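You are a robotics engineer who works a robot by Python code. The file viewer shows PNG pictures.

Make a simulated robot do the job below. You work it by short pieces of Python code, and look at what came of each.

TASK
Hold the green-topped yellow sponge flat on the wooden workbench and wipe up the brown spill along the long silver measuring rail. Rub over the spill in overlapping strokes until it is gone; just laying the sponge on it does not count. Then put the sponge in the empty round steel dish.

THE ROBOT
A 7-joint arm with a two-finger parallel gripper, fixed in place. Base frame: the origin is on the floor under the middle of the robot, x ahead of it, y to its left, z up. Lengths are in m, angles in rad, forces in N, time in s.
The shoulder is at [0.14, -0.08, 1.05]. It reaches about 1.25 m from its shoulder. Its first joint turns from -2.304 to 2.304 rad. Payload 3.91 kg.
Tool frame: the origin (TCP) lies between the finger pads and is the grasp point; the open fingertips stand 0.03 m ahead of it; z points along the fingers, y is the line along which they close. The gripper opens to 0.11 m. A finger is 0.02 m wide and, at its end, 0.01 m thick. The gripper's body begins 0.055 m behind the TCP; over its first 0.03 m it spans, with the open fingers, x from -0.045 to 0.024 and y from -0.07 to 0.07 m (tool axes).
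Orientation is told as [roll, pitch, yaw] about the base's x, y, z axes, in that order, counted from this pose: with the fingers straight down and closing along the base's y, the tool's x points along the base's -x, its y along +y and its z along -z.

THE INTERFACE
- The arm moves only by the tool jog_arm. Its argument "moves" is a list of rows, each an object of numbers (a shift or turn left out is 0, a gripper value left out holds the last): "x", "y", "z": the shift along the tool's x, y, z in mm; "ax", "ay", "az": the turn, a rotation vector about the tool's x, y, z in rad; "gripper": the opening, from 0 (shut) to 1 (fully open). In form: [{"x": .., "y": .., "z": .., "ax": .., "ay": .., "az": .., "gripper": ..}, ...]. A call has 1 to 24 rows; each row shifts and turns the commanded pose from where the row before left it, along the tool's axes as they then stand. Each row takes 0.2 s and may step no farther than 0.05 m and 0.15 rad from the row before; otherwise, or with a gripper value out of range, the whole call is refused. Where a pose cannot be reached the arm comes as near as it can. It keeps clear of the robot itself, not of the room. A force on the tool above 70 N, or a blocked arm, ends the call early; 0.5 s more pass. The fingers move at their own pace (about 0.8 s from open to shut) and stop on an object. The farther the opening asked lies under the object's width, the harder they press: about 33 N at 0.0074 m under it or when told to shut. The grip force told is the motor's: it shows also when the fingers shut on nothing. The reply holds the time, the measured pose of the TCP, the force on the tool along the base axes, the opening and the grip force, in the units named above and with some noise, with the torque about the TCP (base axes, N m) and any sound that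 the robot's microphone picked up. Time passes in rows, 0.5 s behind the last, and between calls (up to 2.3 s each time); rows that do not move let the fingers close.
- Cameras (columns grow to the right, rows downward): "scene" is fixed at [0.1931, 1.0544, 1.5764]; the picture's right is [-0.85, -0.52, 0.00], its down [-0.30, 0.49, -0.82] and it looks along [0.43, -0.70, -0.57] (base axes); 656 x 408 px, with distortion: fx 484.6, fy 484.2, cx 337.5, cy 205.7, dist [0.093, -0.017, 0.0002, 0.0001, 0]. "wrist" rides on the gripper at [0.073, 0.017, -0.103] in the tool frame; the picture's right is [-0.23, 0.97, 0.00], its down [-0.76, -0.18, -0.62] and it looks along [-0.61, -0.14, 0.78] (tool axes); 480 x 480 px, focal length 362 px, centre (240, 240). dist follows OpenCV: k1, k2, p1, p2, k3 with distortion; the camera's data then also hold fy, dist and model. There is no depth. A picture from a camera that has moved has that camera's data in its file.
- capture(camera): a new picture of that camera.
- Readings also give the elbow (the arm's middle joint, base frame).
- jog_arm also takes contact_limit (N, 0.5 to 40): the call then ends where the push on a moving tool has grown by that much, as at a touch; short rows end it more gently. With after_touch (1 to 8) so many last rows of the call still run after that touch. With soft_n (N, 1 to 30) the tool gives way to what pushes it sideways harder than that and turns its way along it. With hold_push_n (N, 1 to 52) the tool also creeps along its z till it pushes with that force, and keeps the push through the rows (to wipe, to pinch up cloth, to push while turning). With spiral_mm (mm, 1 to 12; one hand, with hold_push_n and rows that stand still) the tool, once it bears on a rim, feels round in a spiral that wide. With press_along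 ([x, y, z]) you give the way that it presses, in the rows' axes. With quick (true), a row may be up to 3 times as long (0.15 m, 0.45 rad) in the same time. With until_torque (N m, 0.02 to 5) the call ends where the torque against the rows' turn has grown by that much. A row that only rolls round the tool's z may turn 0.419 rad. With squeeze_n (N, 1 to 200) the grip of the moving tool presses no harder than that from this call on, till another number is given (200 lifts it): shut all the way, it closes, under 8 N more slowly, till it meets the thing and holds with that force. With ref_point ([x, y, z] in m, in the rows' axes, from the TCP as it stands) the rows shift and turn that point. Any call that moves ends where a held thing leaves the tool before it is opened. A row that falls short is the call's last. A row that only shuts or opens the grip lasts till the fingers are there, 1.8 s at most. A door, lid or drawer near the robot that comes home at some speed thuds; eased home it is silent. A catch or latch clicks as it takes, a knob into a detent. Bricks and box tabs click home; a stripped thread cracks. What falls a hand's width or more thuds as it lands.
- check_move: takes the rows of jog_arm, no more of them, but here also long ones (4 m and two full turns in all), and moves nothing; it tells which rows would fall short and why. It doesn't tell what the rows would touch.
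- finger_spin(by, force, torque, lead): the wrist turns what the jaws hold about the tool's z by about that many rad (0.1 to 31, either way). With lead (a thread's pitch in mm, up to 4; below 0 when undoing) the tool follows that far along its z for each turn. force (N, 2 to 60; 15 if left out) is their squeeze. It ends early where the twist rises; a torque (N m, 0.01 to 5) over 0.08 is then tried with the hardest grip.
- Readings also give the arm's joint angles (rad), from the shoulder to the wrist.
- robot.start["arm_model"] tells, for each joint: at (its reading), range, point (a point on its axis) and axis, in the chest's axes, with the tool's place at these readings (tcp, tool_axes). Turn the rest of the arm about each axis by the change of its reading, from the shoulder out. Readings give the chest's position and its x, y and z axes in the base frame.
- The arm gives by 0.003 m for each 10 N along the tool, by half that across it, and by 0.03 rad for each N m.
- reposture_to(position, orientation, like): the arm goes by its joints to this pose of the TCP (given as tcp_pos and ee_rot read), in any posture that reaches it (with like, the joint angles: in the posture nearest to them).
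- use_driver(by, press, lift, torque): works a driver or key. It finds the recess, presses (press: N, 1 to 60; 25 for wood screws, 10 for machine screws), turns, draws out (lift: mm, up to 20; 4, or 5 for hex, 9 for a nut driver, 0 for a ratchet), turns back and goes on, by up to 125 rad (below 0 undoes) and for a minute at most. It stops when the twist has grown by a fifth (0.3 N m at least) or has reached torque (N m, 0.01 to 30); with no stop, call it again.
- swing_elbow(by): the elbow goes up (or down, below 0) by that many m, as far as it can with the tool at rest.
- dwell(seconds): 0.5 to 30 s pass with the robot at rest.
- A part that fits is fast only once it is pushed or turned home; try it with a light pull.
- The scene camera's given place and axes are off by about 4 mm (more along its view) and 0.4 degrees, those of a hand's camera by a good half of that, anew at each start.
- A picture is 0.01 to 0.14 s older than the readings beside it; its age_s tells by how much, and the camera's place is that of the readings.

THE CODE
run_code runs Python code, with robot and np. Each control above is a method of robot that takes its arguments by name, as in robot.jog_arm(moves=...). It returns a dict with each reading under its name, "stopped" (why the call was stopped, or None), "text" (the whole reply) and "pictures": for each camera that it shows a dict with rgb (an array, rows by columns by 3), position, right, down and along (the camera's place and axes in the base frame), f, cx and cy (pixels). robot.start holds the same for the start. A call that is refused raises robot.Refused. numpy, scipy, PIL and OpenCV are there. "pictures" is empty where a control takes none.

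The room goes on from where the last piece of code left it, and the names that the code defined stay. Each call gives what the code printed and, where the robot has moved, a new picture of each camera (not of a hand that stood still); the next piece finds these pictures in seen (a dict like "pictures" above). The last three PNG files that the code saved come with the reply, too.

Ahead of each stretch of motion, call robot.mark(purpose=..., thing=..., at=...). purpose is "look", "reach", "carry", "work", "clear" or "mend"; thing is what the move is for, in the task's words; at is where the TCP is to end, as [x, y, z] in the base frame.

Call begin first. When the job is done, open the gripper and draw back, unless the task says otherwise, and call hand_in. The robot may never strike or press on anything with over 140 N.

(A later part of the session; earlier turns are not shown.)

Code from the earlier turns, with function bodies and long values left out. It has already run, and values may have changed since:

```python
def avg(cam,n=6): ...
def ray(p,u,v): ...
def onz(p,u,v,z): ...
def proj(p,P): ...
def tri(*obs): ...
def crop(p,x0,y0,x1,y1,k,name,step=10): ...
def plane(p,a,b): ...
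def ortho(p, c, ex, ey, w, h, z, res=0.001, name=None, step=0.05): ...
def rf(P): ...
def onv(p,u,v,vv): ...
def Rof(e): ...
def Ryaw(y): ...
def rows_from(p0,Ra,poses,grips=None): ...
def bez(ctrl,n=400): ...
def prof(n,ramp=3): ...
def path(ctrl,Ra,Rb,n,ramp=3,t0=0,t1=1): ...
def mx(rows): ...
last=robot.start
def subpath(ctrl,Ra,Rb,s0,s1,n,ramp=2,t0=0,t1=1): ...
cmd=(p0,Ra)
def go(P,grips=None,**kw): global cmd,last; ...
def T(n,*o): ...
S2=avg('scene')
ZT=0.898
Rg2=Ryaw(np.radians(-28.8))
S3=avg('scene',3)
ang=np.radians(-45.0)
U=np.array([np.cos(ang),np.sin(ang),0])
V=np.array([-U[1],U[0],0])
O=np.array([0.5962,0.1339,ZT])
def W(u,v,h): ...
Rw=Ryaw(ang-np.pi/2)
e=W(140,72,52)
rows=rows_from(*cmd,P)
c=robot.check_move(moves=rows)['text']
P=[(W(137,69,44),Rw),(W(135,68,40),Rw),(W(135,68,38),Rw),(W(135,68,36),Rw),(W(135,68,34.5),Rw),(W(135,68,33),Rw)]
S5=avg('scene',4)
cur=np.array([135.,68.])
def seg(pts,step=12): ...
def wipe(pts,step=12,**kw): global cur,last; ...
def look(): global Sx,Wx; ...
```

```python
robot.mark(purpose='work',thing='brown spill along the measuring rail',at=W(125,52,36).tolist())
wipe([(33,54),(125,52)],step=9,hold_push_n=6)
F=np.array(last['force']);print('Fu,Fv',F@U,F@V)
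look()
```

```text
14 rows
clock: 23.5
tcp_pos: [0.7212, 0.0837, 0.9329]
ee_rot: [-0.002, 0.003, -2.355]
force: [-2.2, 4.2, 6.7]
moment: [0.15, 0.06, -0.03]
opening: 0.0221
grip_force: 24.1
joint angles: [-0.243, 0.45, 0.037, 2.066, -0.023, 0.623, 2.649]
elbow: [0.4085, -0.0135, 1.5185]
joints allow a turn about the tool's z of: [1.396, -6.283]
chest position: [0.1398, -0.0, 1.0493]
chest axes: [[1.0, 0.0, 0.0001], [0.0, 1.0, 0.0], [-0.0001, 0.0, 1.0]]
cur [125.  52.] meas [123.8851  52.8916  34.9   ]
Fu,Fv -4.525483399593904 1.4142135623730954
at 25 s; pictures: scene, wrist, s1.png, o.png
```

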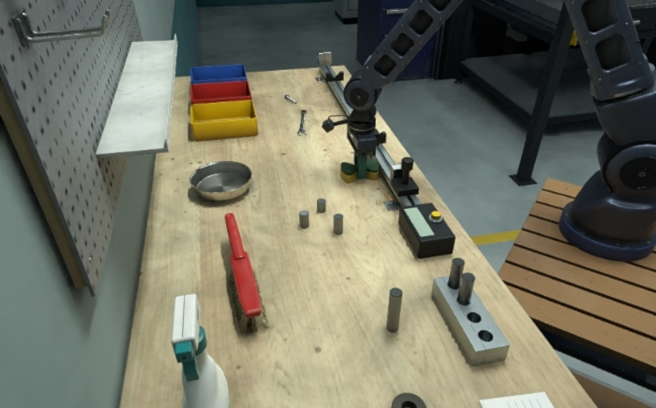

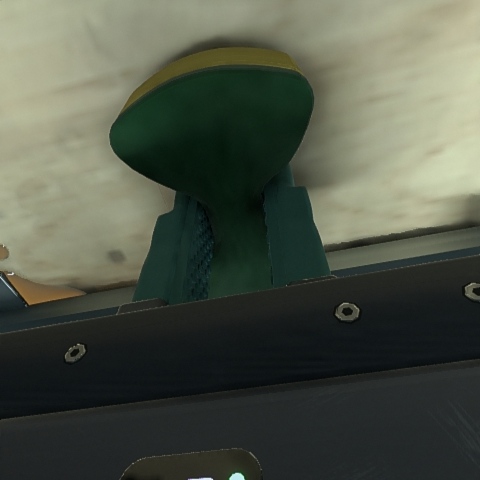

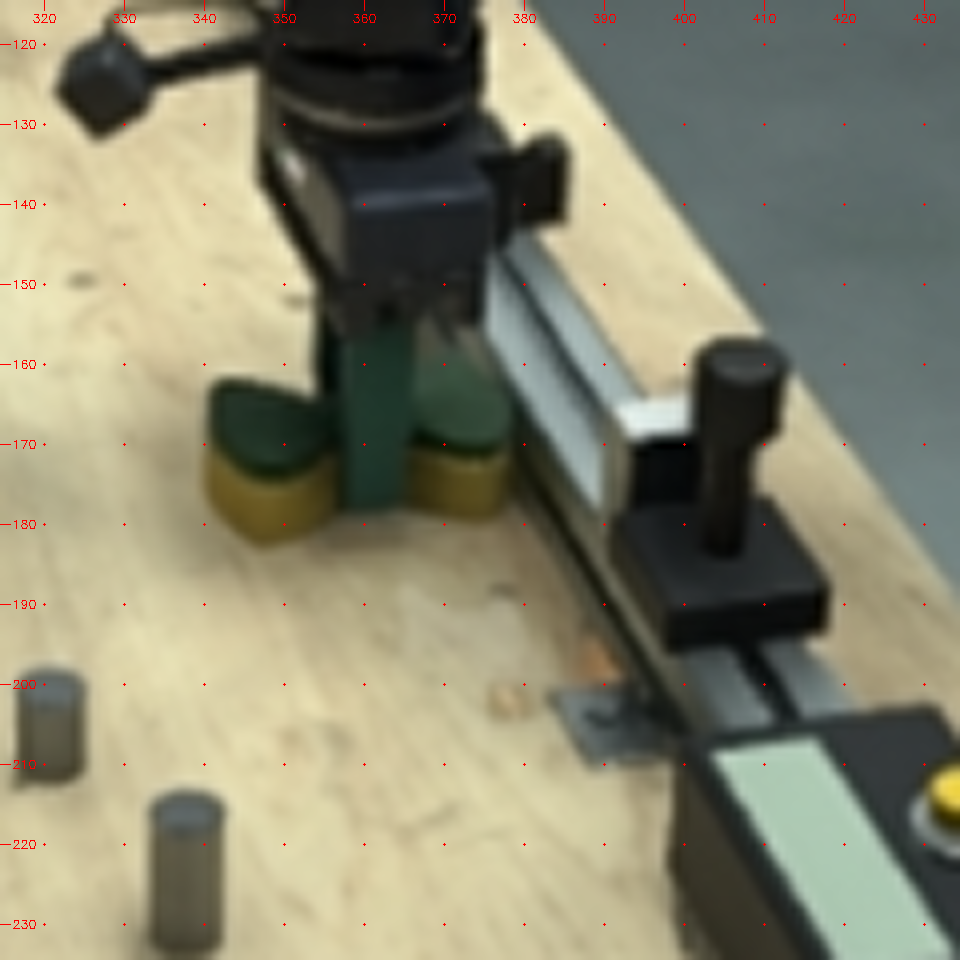

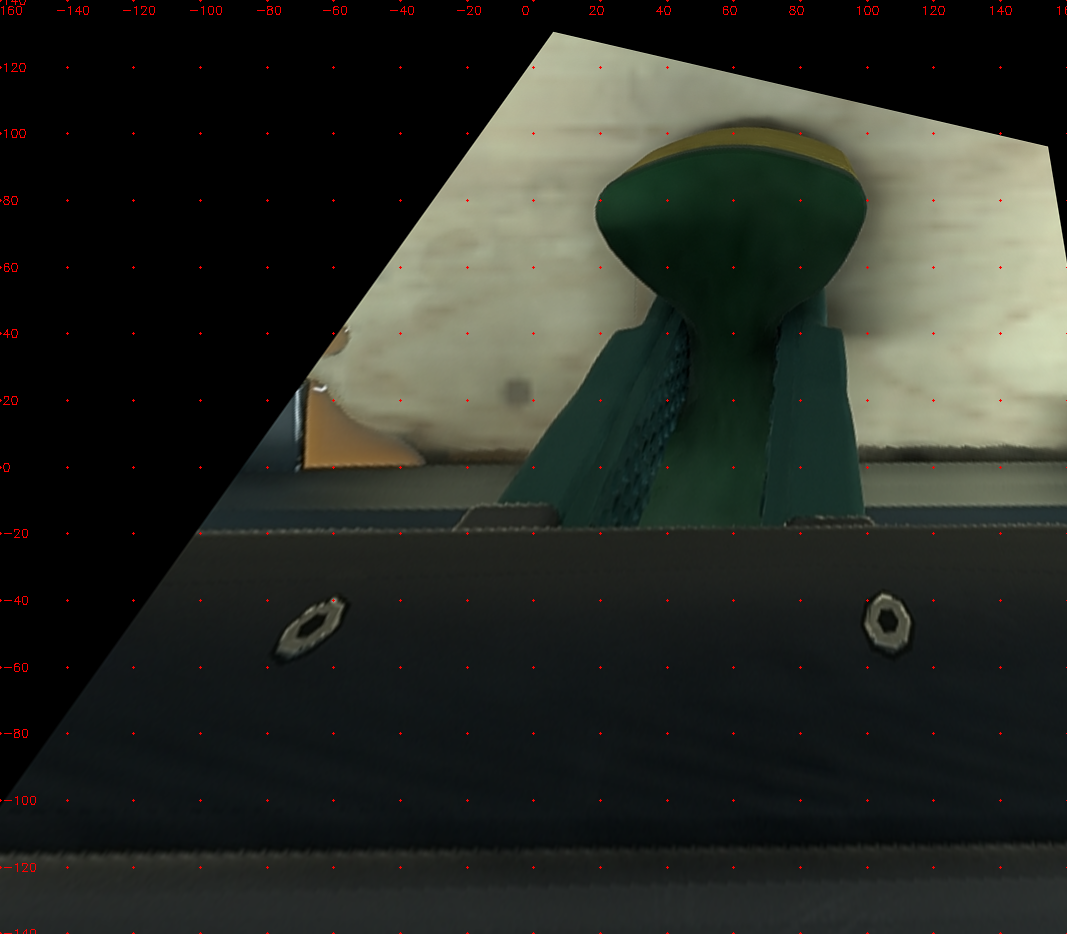

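```python
robot.mark(purpose='work',thing='brown spill along the measuring rail',at=W(22,51,36).tolist())
wipe([(22,51)],step=9,hold_push_n=6)
F=np.array(last['force']);print('Fu,Fv',F@U,F@V)
look()
```

```text
13 rows
clock: 28.6
tcp_pos: [0.6499, 0.1539, 0.9339]
ee_rot: [0.008, 0.003, -2.353]
force: [3.2, -2.0, 6.7]
moment: [-0.12, -0.09, 0.06]
opening: 0.0221
grip_force: 23.9
joint angles: [-0.41, 0.394, 0.026, 2.168, -0.031, 0.574, 2.815]
elbow: [0.3682, 0.0204, 1.5339]
joints allow a turn about the tool's z of: [1.222, -6.283]
chest position: [0.1399, -0.0001, 1.0493]
chest axes: [[1.0, 0.0, 0.0], [0.0, 1.0, 0.0001], [0.0, -0.0001, 1.0]]
cur [22. 51.] meas [23.8295 52.1138 35.9   ]
Fu,Fv 3.6769552621700474 0.8485281374238569
at 30 s; pictures: scene, wrist, s1.png, o.png
```

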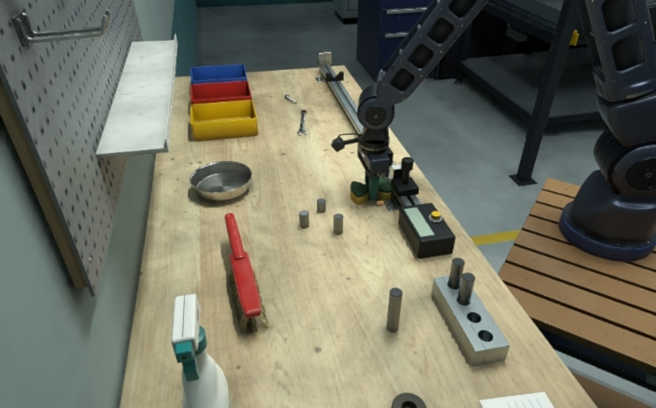

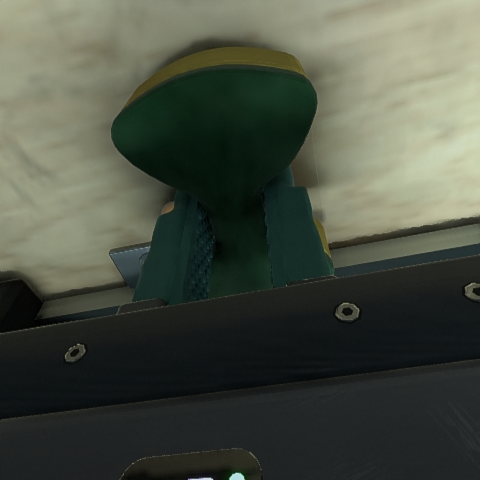

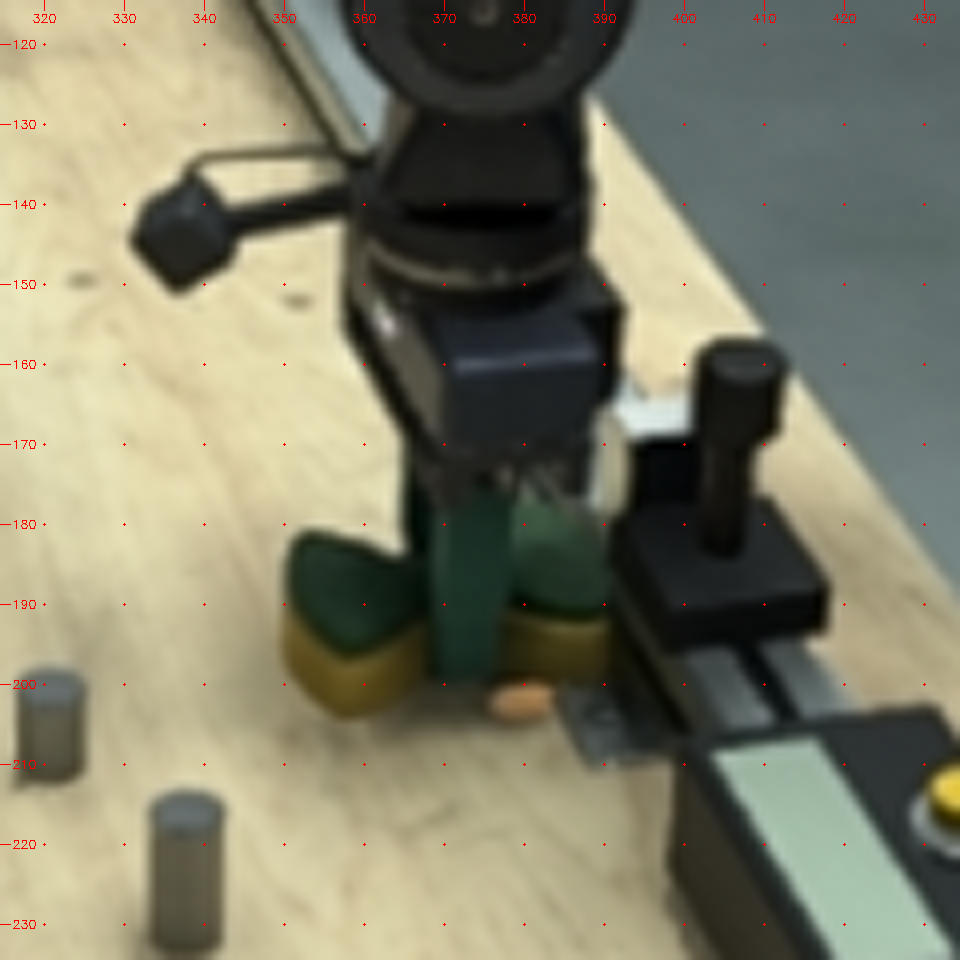

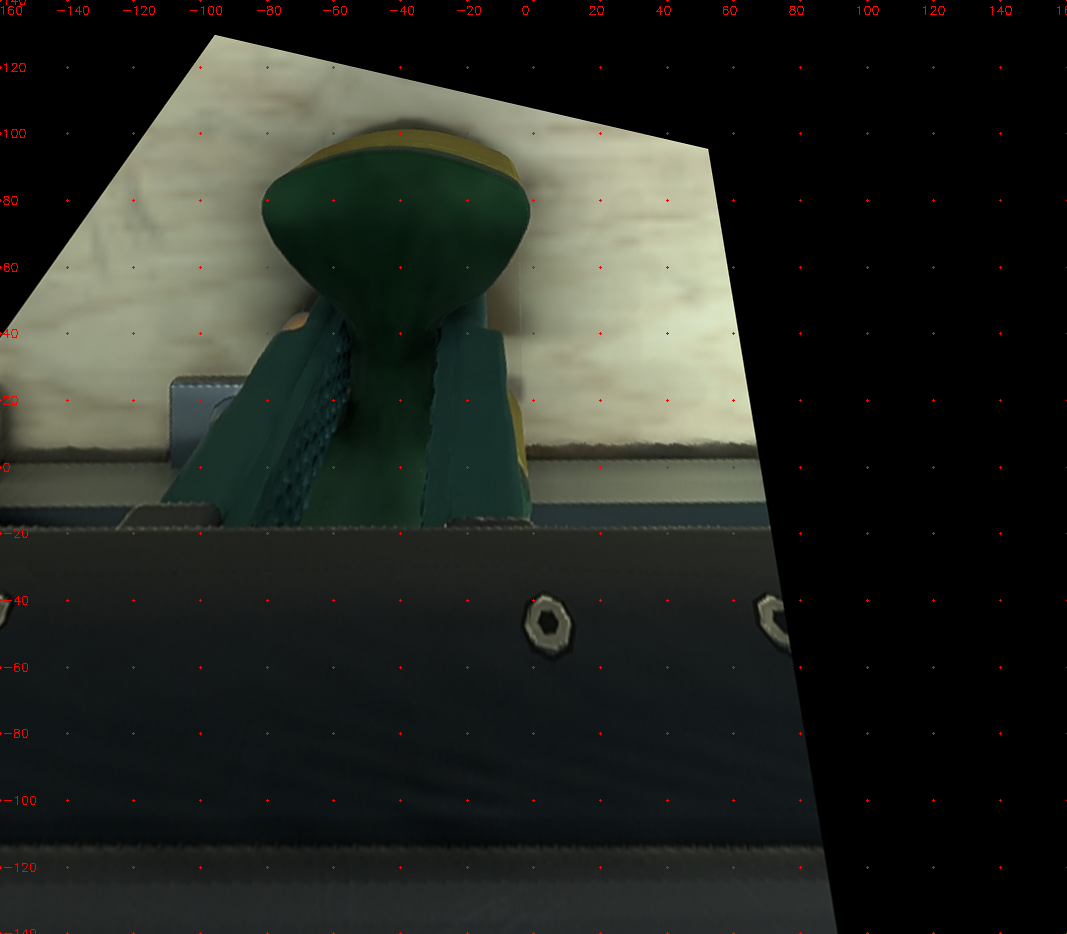

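```python
robot.mark(purpose='work',thing='brown spill along the measuring rail',at=W(-28,79,36).tolist())
wipe([(18,49.5),(14,49.5),(16,66),(10,78),(-28,79)],step=6,hold_push_n=6)
F=np.array(last['force']);print('Fu,Fv',F@U,F@V)
if not last['stopped']:
    robot.mark(purpose='work',thing='brown spill along the measuring rail',at=W(100,79,36).tolist())
    wipe([(100,79)],step=10,hold_push_n=6)
look()
```

```text
18 rows
clock: 34.7
tcp_pos: [0.6325, 0.2089, 0.9342]
ee_rot: [0.008, 0.005, -2.353]
force: [3.0, -2.3, 6.5]
moment: [-0.09, -0.1, -0.03]
opening: 0.0221
grip_force: 23.6
joint angles: [-0.513, 0.408, 0.023, 2.143, -0.03, 0.586, 2.911]
elbow: [0.3619, 0.0453, 1.5302]
joints allow a turn about the tool's z of: [1.047, -6.283]
chest position: [0.1399, -0.0001, 1.0493]
chest axes: [[1.0, 0.0, 0.0], [0.0, 1.0, 0.0001], [0.0, -0.0001, 1.0]]
cur [-28.  79.] meas [-27.365  78.701  36.2  ]
Fu,Fv 3.747665940288702 0.49497474683058307
14 rows
clock: 38.1
tcp_pos: [0.7212, 0.1198, 0.9329]
ee_rot: [-0.002, 0.002, -2.355]
force: [-3.8, 3.5, 7.3]
moment: [0.09, 0.1, -0.02]
opening: 0.0221
grip_force: 23.7
joint angles: [-0.33, 0.464, 0.0, 2.039, 0.003, 0.637, 2.683]
elbow: [0.4092, 0.0113, 1.5143]
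joints allow a turn about the tool's z of: [1.222, -6.283]
chest position: [0.1398, -0.0, 1.0493]
chest axes: [[1.0, 0.0, 0.0001], [0.0, 1.0, 0.0], [-0.0001, 0.0, 1.0]]
cur [100.  79.] meas [98.3586 78.4181 34.9   ]
at 40 s; pictures: scene, wrist, s1.png, o.png
```

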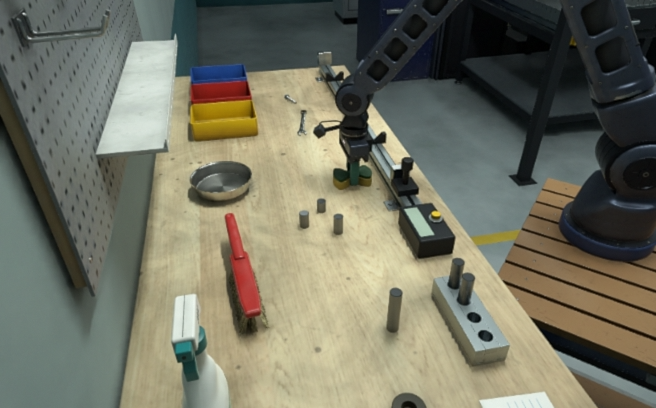

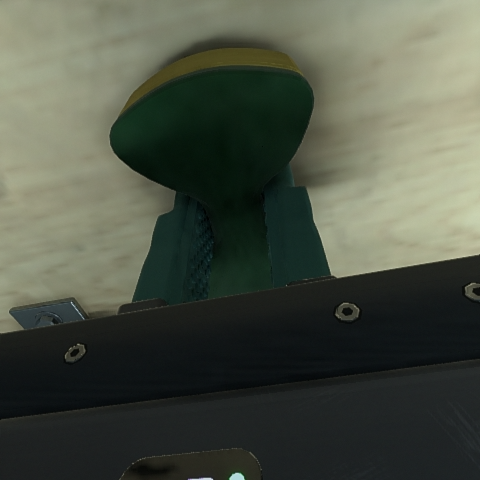

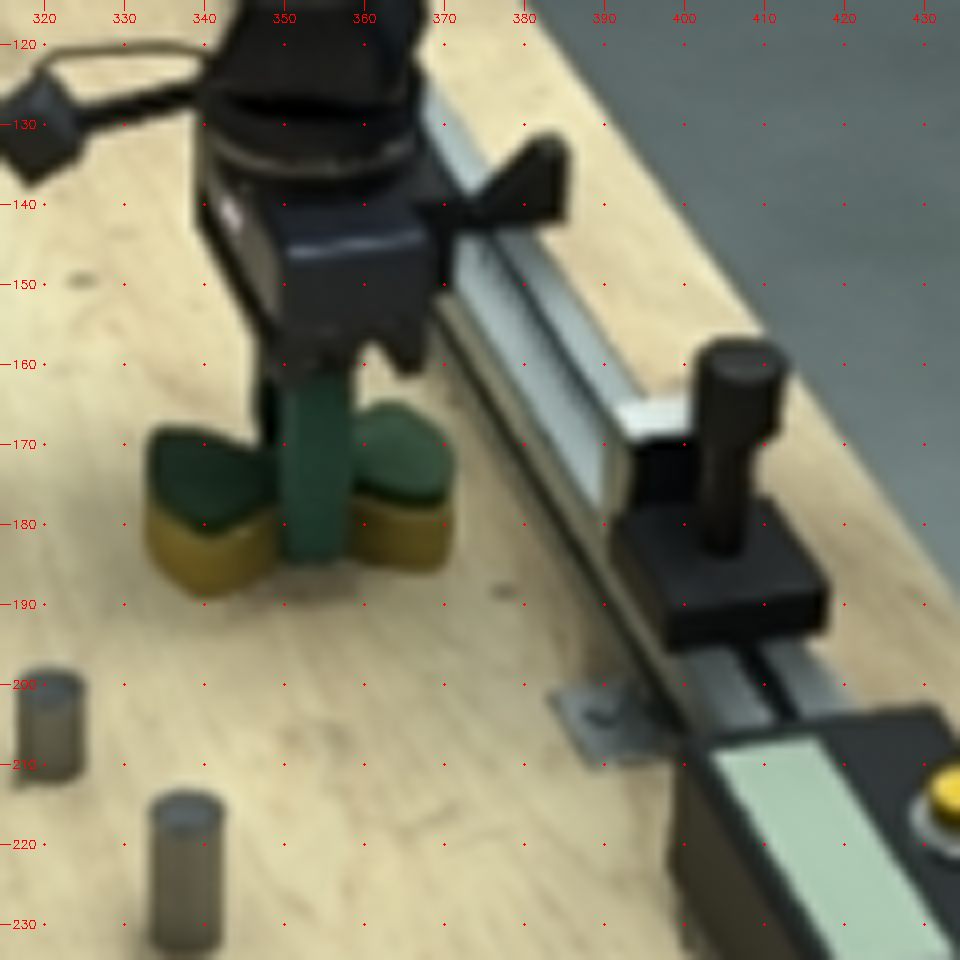

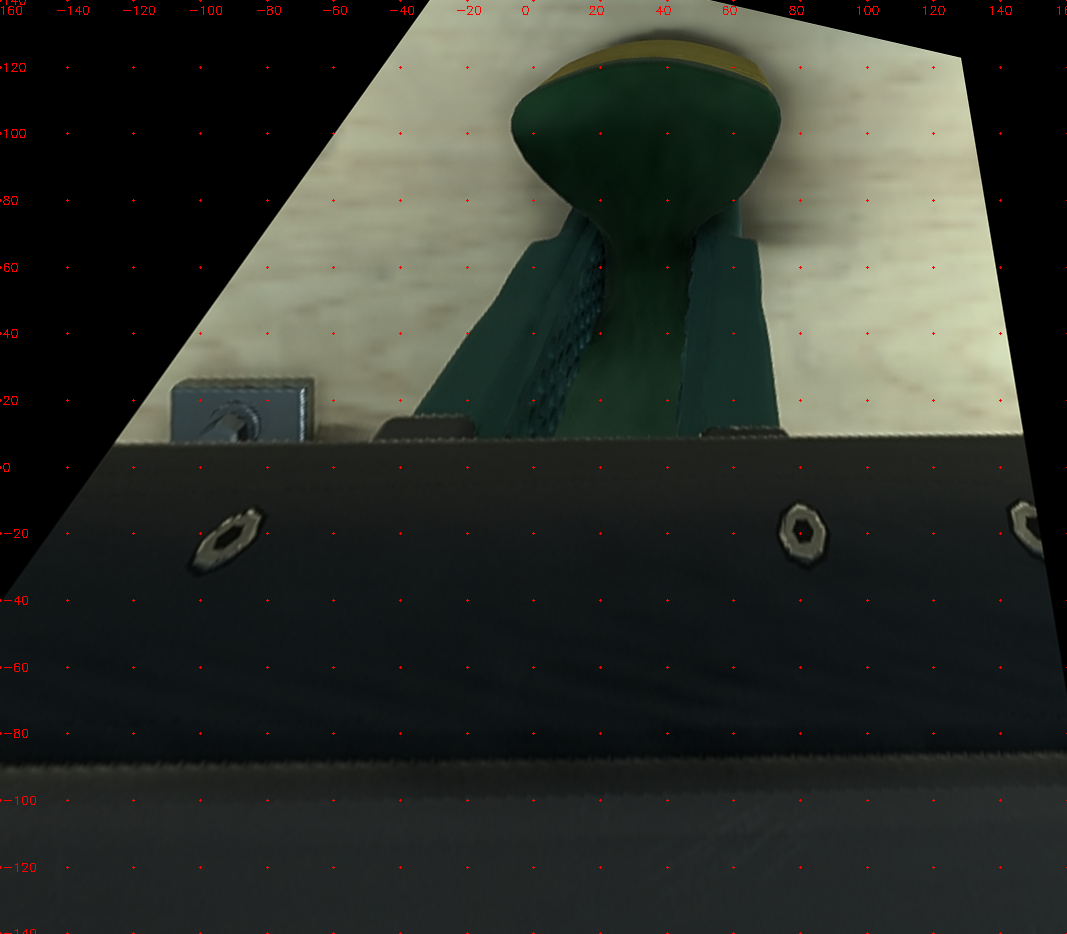

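```python
robot.mark(purpose='work',thing='brown spill along the measuring rail',at=W(110,51,36).tolist())
wipe([(110,51)],step=8,hold_push_n=6)
look();Wx=avg('wrist',8)
crop(Wx,0,200,160,340,7,'w1.png',20)
```

```text
5 rows
clock: 41.5
tcp_pos: [0.7099, 0.0934, 0.9332]
ee_rot: [0.001, 0.006, -2.352]
force: [1.3, 4.3, 5.9]
moment: [0.12, -0.07, 0.0]
opening: 0.0221
grip_force: 24.1
joint angles: [-0.3, 0.44, -0.007, 2.086, 0.007, 0.611, 2.642]
elbow: [0.4017, -0.0011, 1.5199]
joints allow a turn about the tool's z of: [1.396, -6.283]
chest position: [0.1399, -0.0, 1.0493]
chest axes: [[1.0, 0.0, 0.0], [0.0, 1.0, 0.0], [0.0, 0.0, 1.0]]
cur [110.  51.] meas [109.0359  51.7602  35.2   ]
at 46 s; pictures: scene, wrist, s1.png, o.png, w1.png
```

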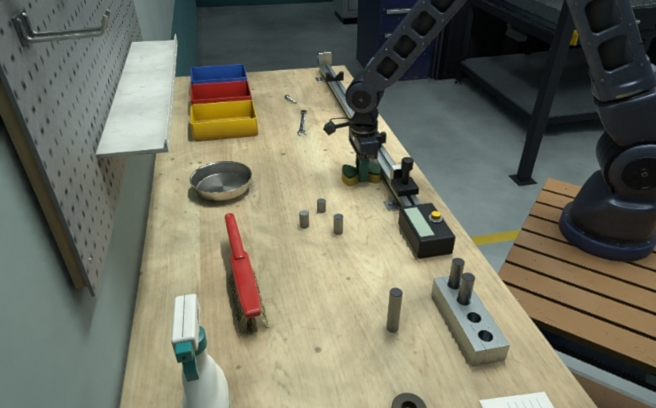

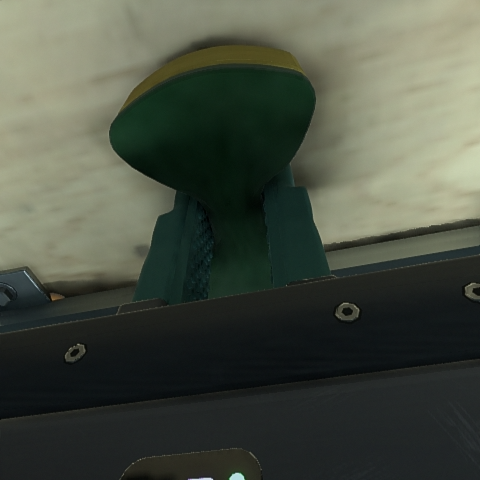

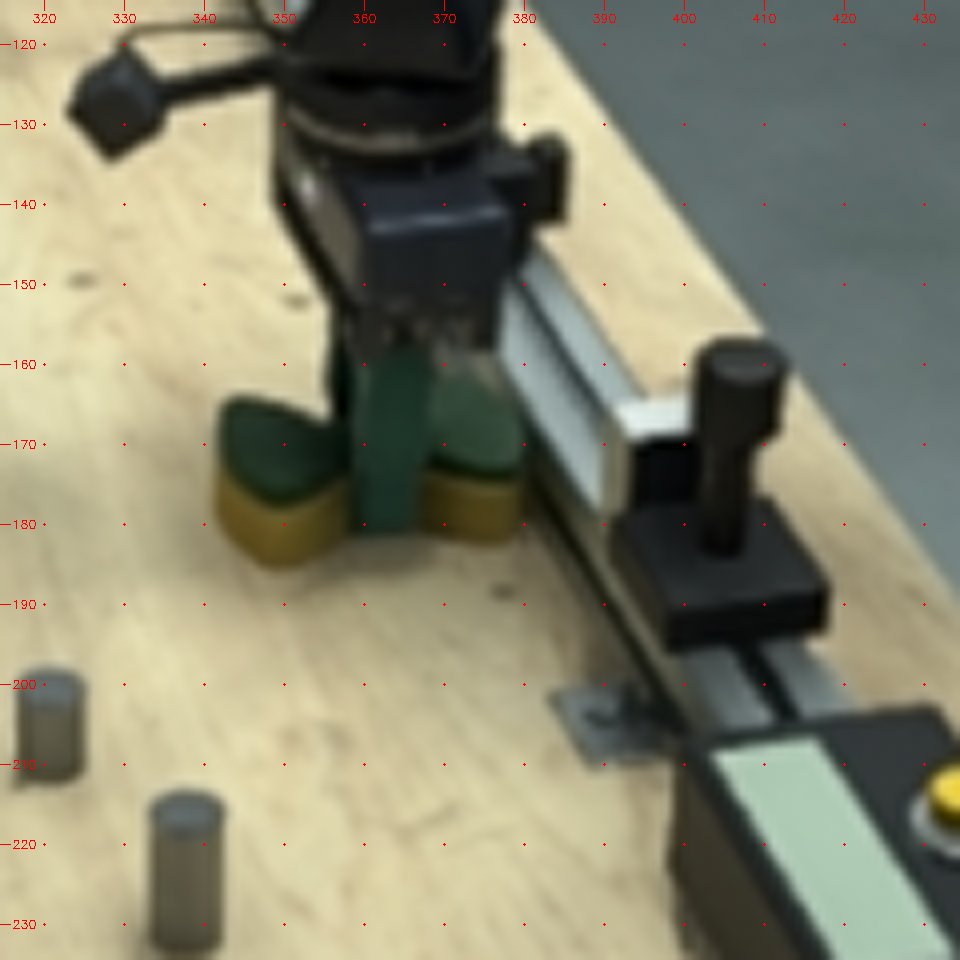

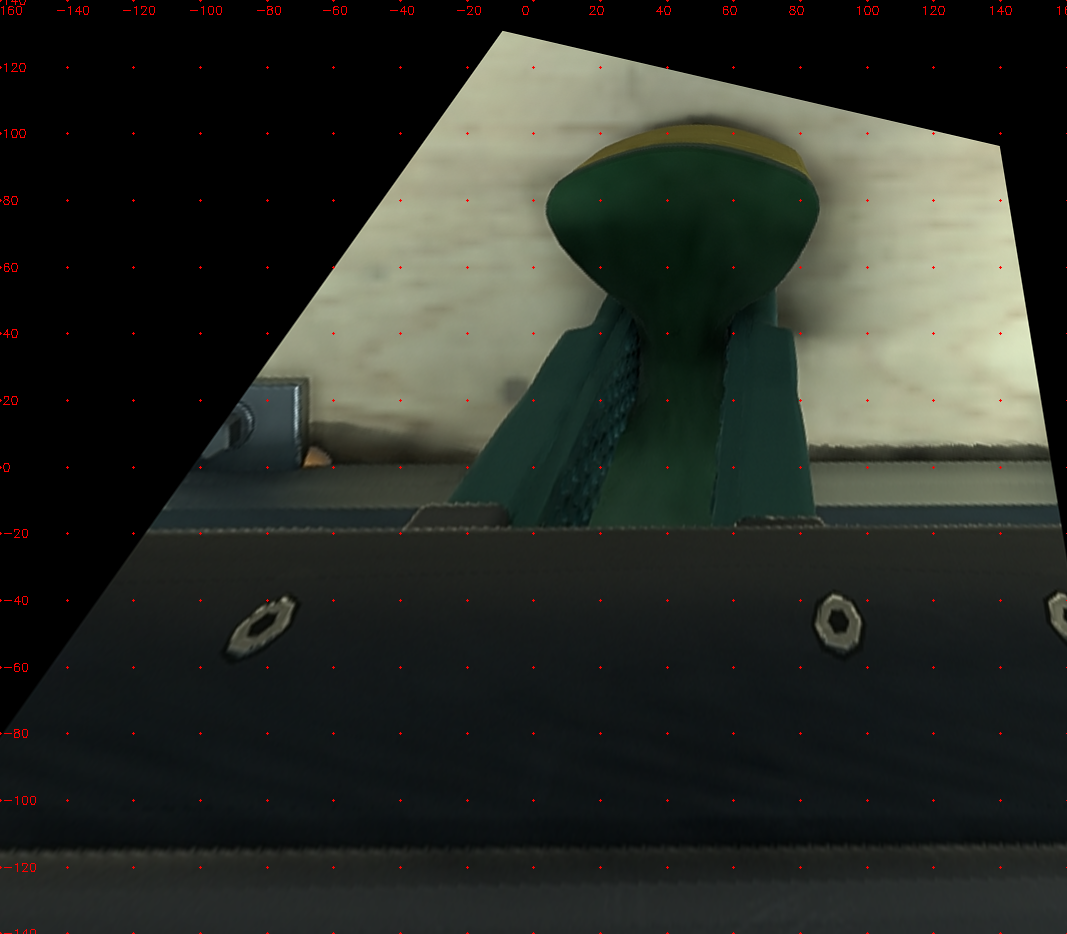

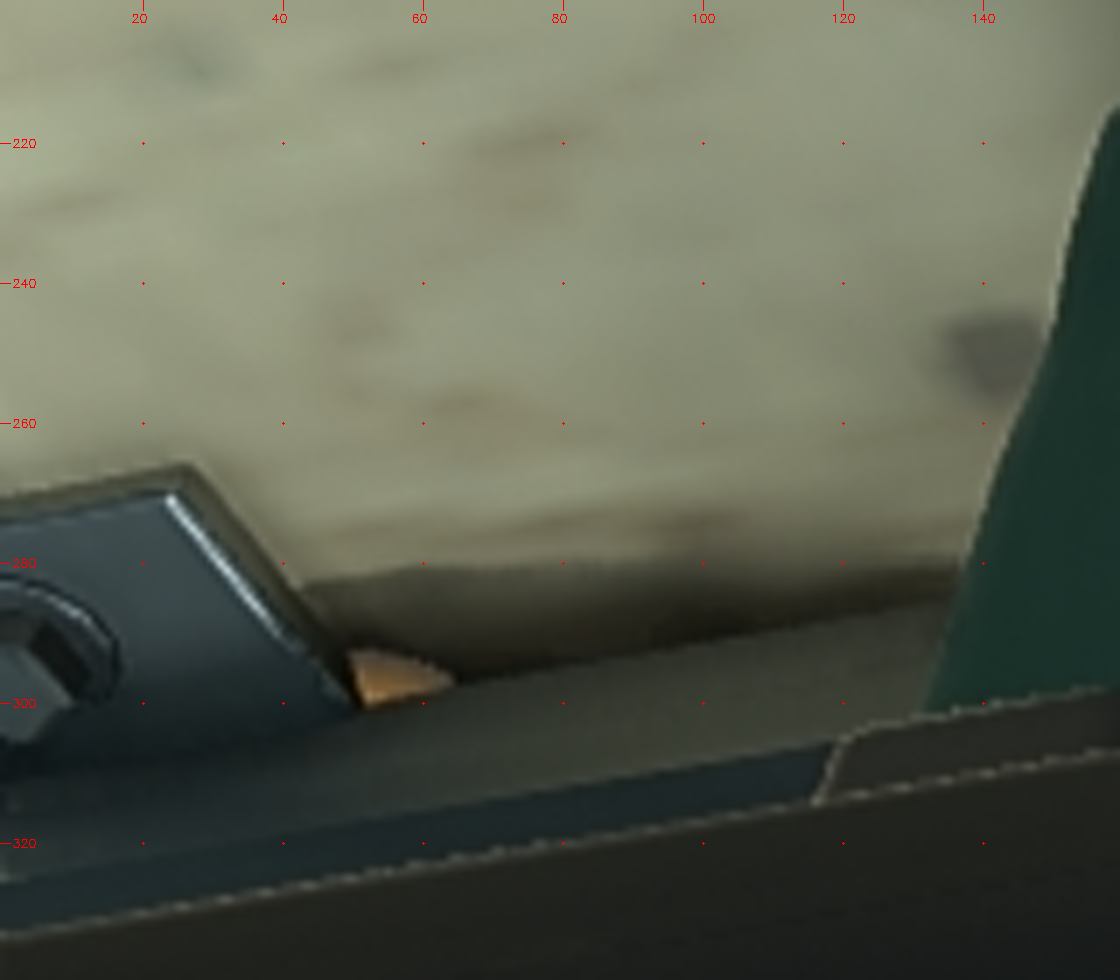

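```python
print('tcp',rf(last['tcp_pos']))
for vv in [0.004,0.0067]:
    print('bump corner',rf(onv(Sx,381,137.5,vv)),rf(onv(Sx,380.7,149.5,vv)))
print('body corners',rf(onv(Sx,377.5,141,0.026)),rf(onv(Sx,360.5,142.5,0.074)))
print('knob',rf([0.5675,0.1369,1.0196]),'stop',rf([0.6149,0.1194,0.9816]))
for h in [0.10,0.105,0.11]:
    print(h,[(Rg2.T@(onz(S3,*uv,0.9362+h)-np.array([0.5108,0.6313,0.9362]))*1000).round(0)[:2] for uv in [(265.5,302),(278,321),(342,293),(330,278.5)]])
crop(S2,240,220,370,350,8,'s2.png');crop(Sx,340,110,420,190,12,'s1.png')
```

```text
tcp [109.0359  51.7602  35.2   ]
bump corner [101.6932   4.     118.734 ] [98.5419  4.     86.4982]
bump corner [ 93.951    6.7    122.9099] [90.8232  6.7    90.9147]
body corners [ 62.6233  26.     131.445 ] [ 44.7153  74.     142.4905]
knob [-22.4153 -18.1726 121.6   ] stop [23.4759  2.9698 83.6   ]
0.1 [array([-20.,  56.]), array([23., 54.]), array([ 21., -54.]), array([-16., -53.])]
0.105 [array([-15.,  57.]), array([28., 56.]), array([ 26., -51.]), array([-11., -50.])]
0.11 [array([-11.,  59.]), array([32., 57.]), array([ 30., -49.]), array([ -6., -48.])]
at 46 s; pictures: s2.png, s1.png
```

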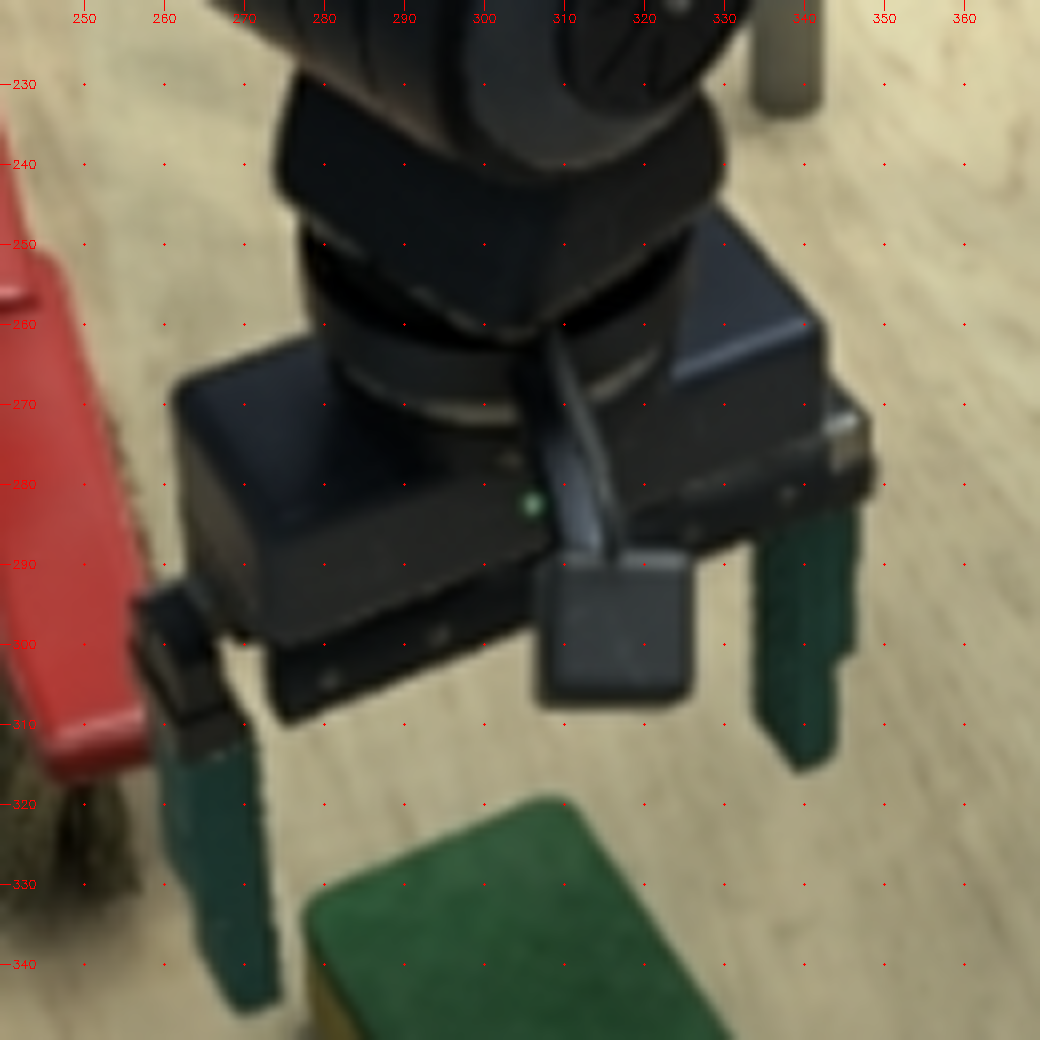

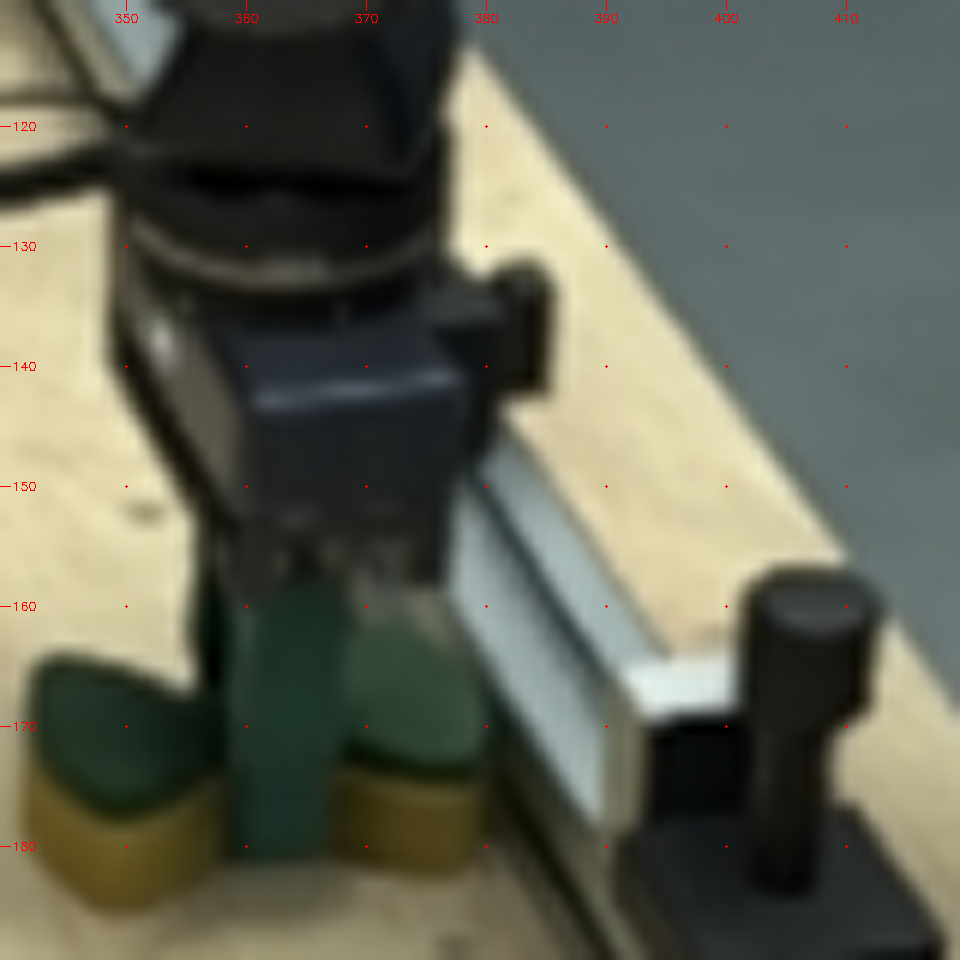

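```python
th=0.
def wipe2(pts,**kw):
    # pts: (u,v,theta_deg,step)
    global cur,th,last
    a=np.array([*cur,th]);Q=[]
    for u,v,t,st in pts:
        b=np.array([u,v,t],float);n=max(1,int(np.ceil(np.linalg.norm((b-a)[:2])/st)))
        fr=prof(n+1,1.6) if n>2 else np.arange(1,n+1)/n
        Q+=[a+(b-a)*f for f in fr];a=b
    Rt=lambda t:Ryaw(ang-np.pi/2+np.radians(t))
    rows=rows_from(W(*cur,35),Rt(th),[(W(q[0],q[1],35),Rt(q[2])) for q in Q]);print(len(rows),'rows')
    last=robot.jog_arm(moves=rows,**kw);cur=a[:2];th=a[2]
    F=np.array(last['force'])
    print(last['text']);print('cur',cur,th,'meas',rf(last['tcp_pos']),'Fu,Fv',F@U,F@V)
robot.mark(purpose='work',thing='brown spill along the measuring rail',at=W(9,49,36).tolist())
wipe2([(26,50.5,15,10),(9,48.5,15,5)],hold_push_n=6)
look()
```

```text
15 rows
clock: 49.2
tcp_pos: [0.6385, 0.1603, 0.9326]
ee_rot: [0.001, 0.004, -2.09]
force: [4.7, -1.1, 5.9]
moment: [-0.02, -0.17, 0.06]
opening: 0.0221
grip_force: 24.0
joint angles: [-0.401, 0.386, 0.058, 2.183, -0.038, 0.567, 2.576]
elbow: [0.3641, 0.0183, 1.5346]
joints allow a turn about the tool's z of: [1.571, -6.283]
chest position: [0.14, -0.0001, 1.0493]
chest axes: [[1.0, 0.0, -0.0001], [0.0, 1.0, 0.0001], [0.0001, -0.0001, 1.0]]
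cur [ 9.  48.5] 15.0 meas [11.243  48.5782 34.6   ] Fu,Fv 4.101219330881976 2.5455844122715705
at 51 s; pictures: scene, wrist, s1.png, o.png
```

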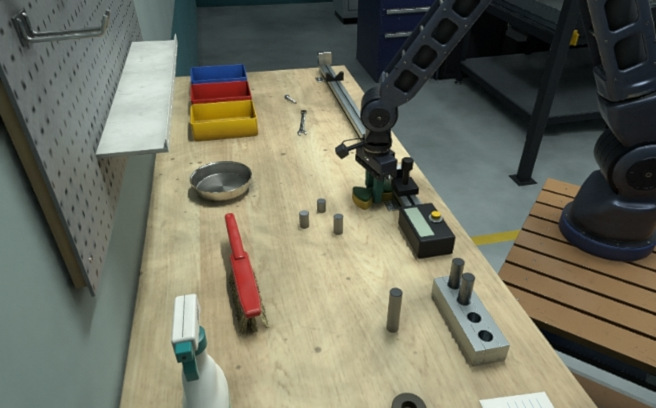

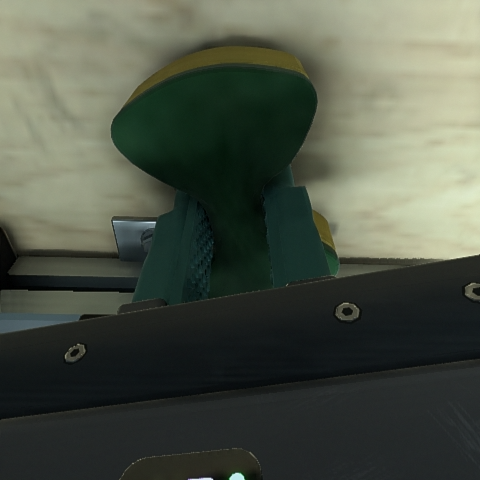

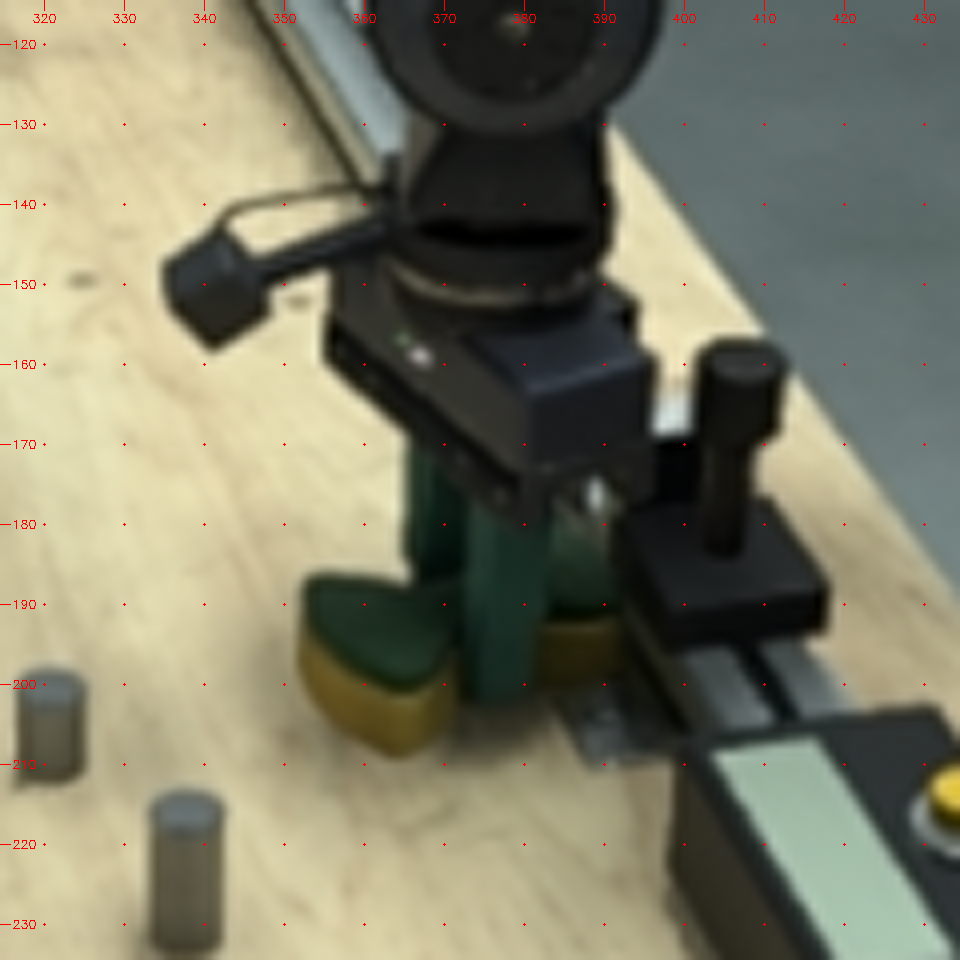

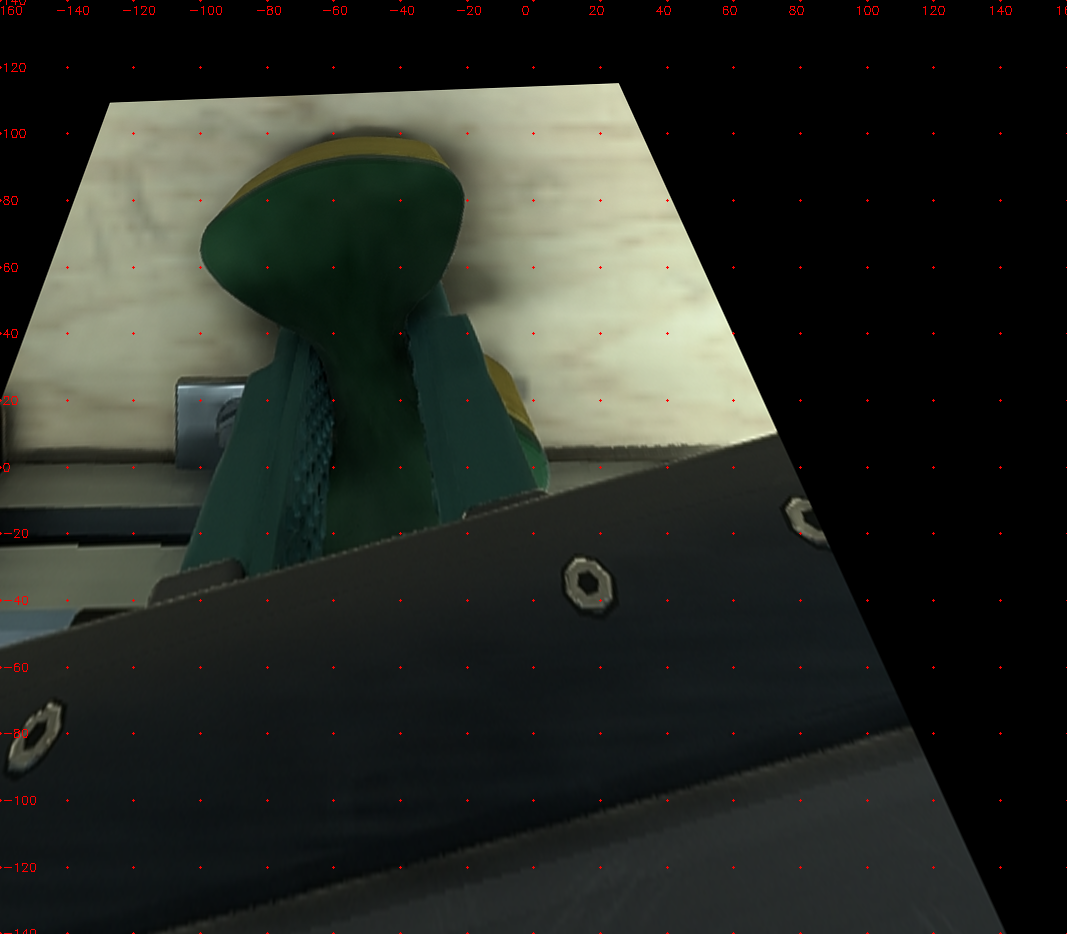

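```python
robot.mark(purpose='work',thing='brown spill along the measuring rail',at=W(105,51,36).tolist())
wipe2([(7,46.5,15,4),(24,48,15,7),(7,46.5,15,6),(26,48,15,8),(105,51,15,10)],hold_push_n=6)
look();Wx=avg('wrist',8)
crop(Wx,0,170,160,310,7,'w1.png',20)
```

```text
22 rows
clock: 56.2
tcp_pos: [0.7045, 0.0974, 0.9342]
ee_rot: [-0.007, 0.0, -2.096]
force: [-2.5, 3.6, 6.5]
moment: [0.11, 0.08, -0.03]
opening: 0.0221
grip_force: 24.0
joint angles: [-0.276, 0.436, 0.031, 2.091, -0.012, 0.618, 2.41]
elbow: [0.4019, -0.0058, 1.5185]
joints allow a turn about the tool's z of: [1.571, -6.283]
chest position: [0.1398, -0.0, 1.0493]
chest axes: [[1.0, 0.0, 0.0001], [0.0, 1.0, 0.0], [-0.0001, 0.0, 1.0]]
cur [105.  51.] 15.0 meas [102.3891  50.7703  36.2   ] Fu,Fv -4.313351365237939 0.7778174593052026
at 60 s; pictures: scene, wrist, s1.png, o.png, w1.png
```

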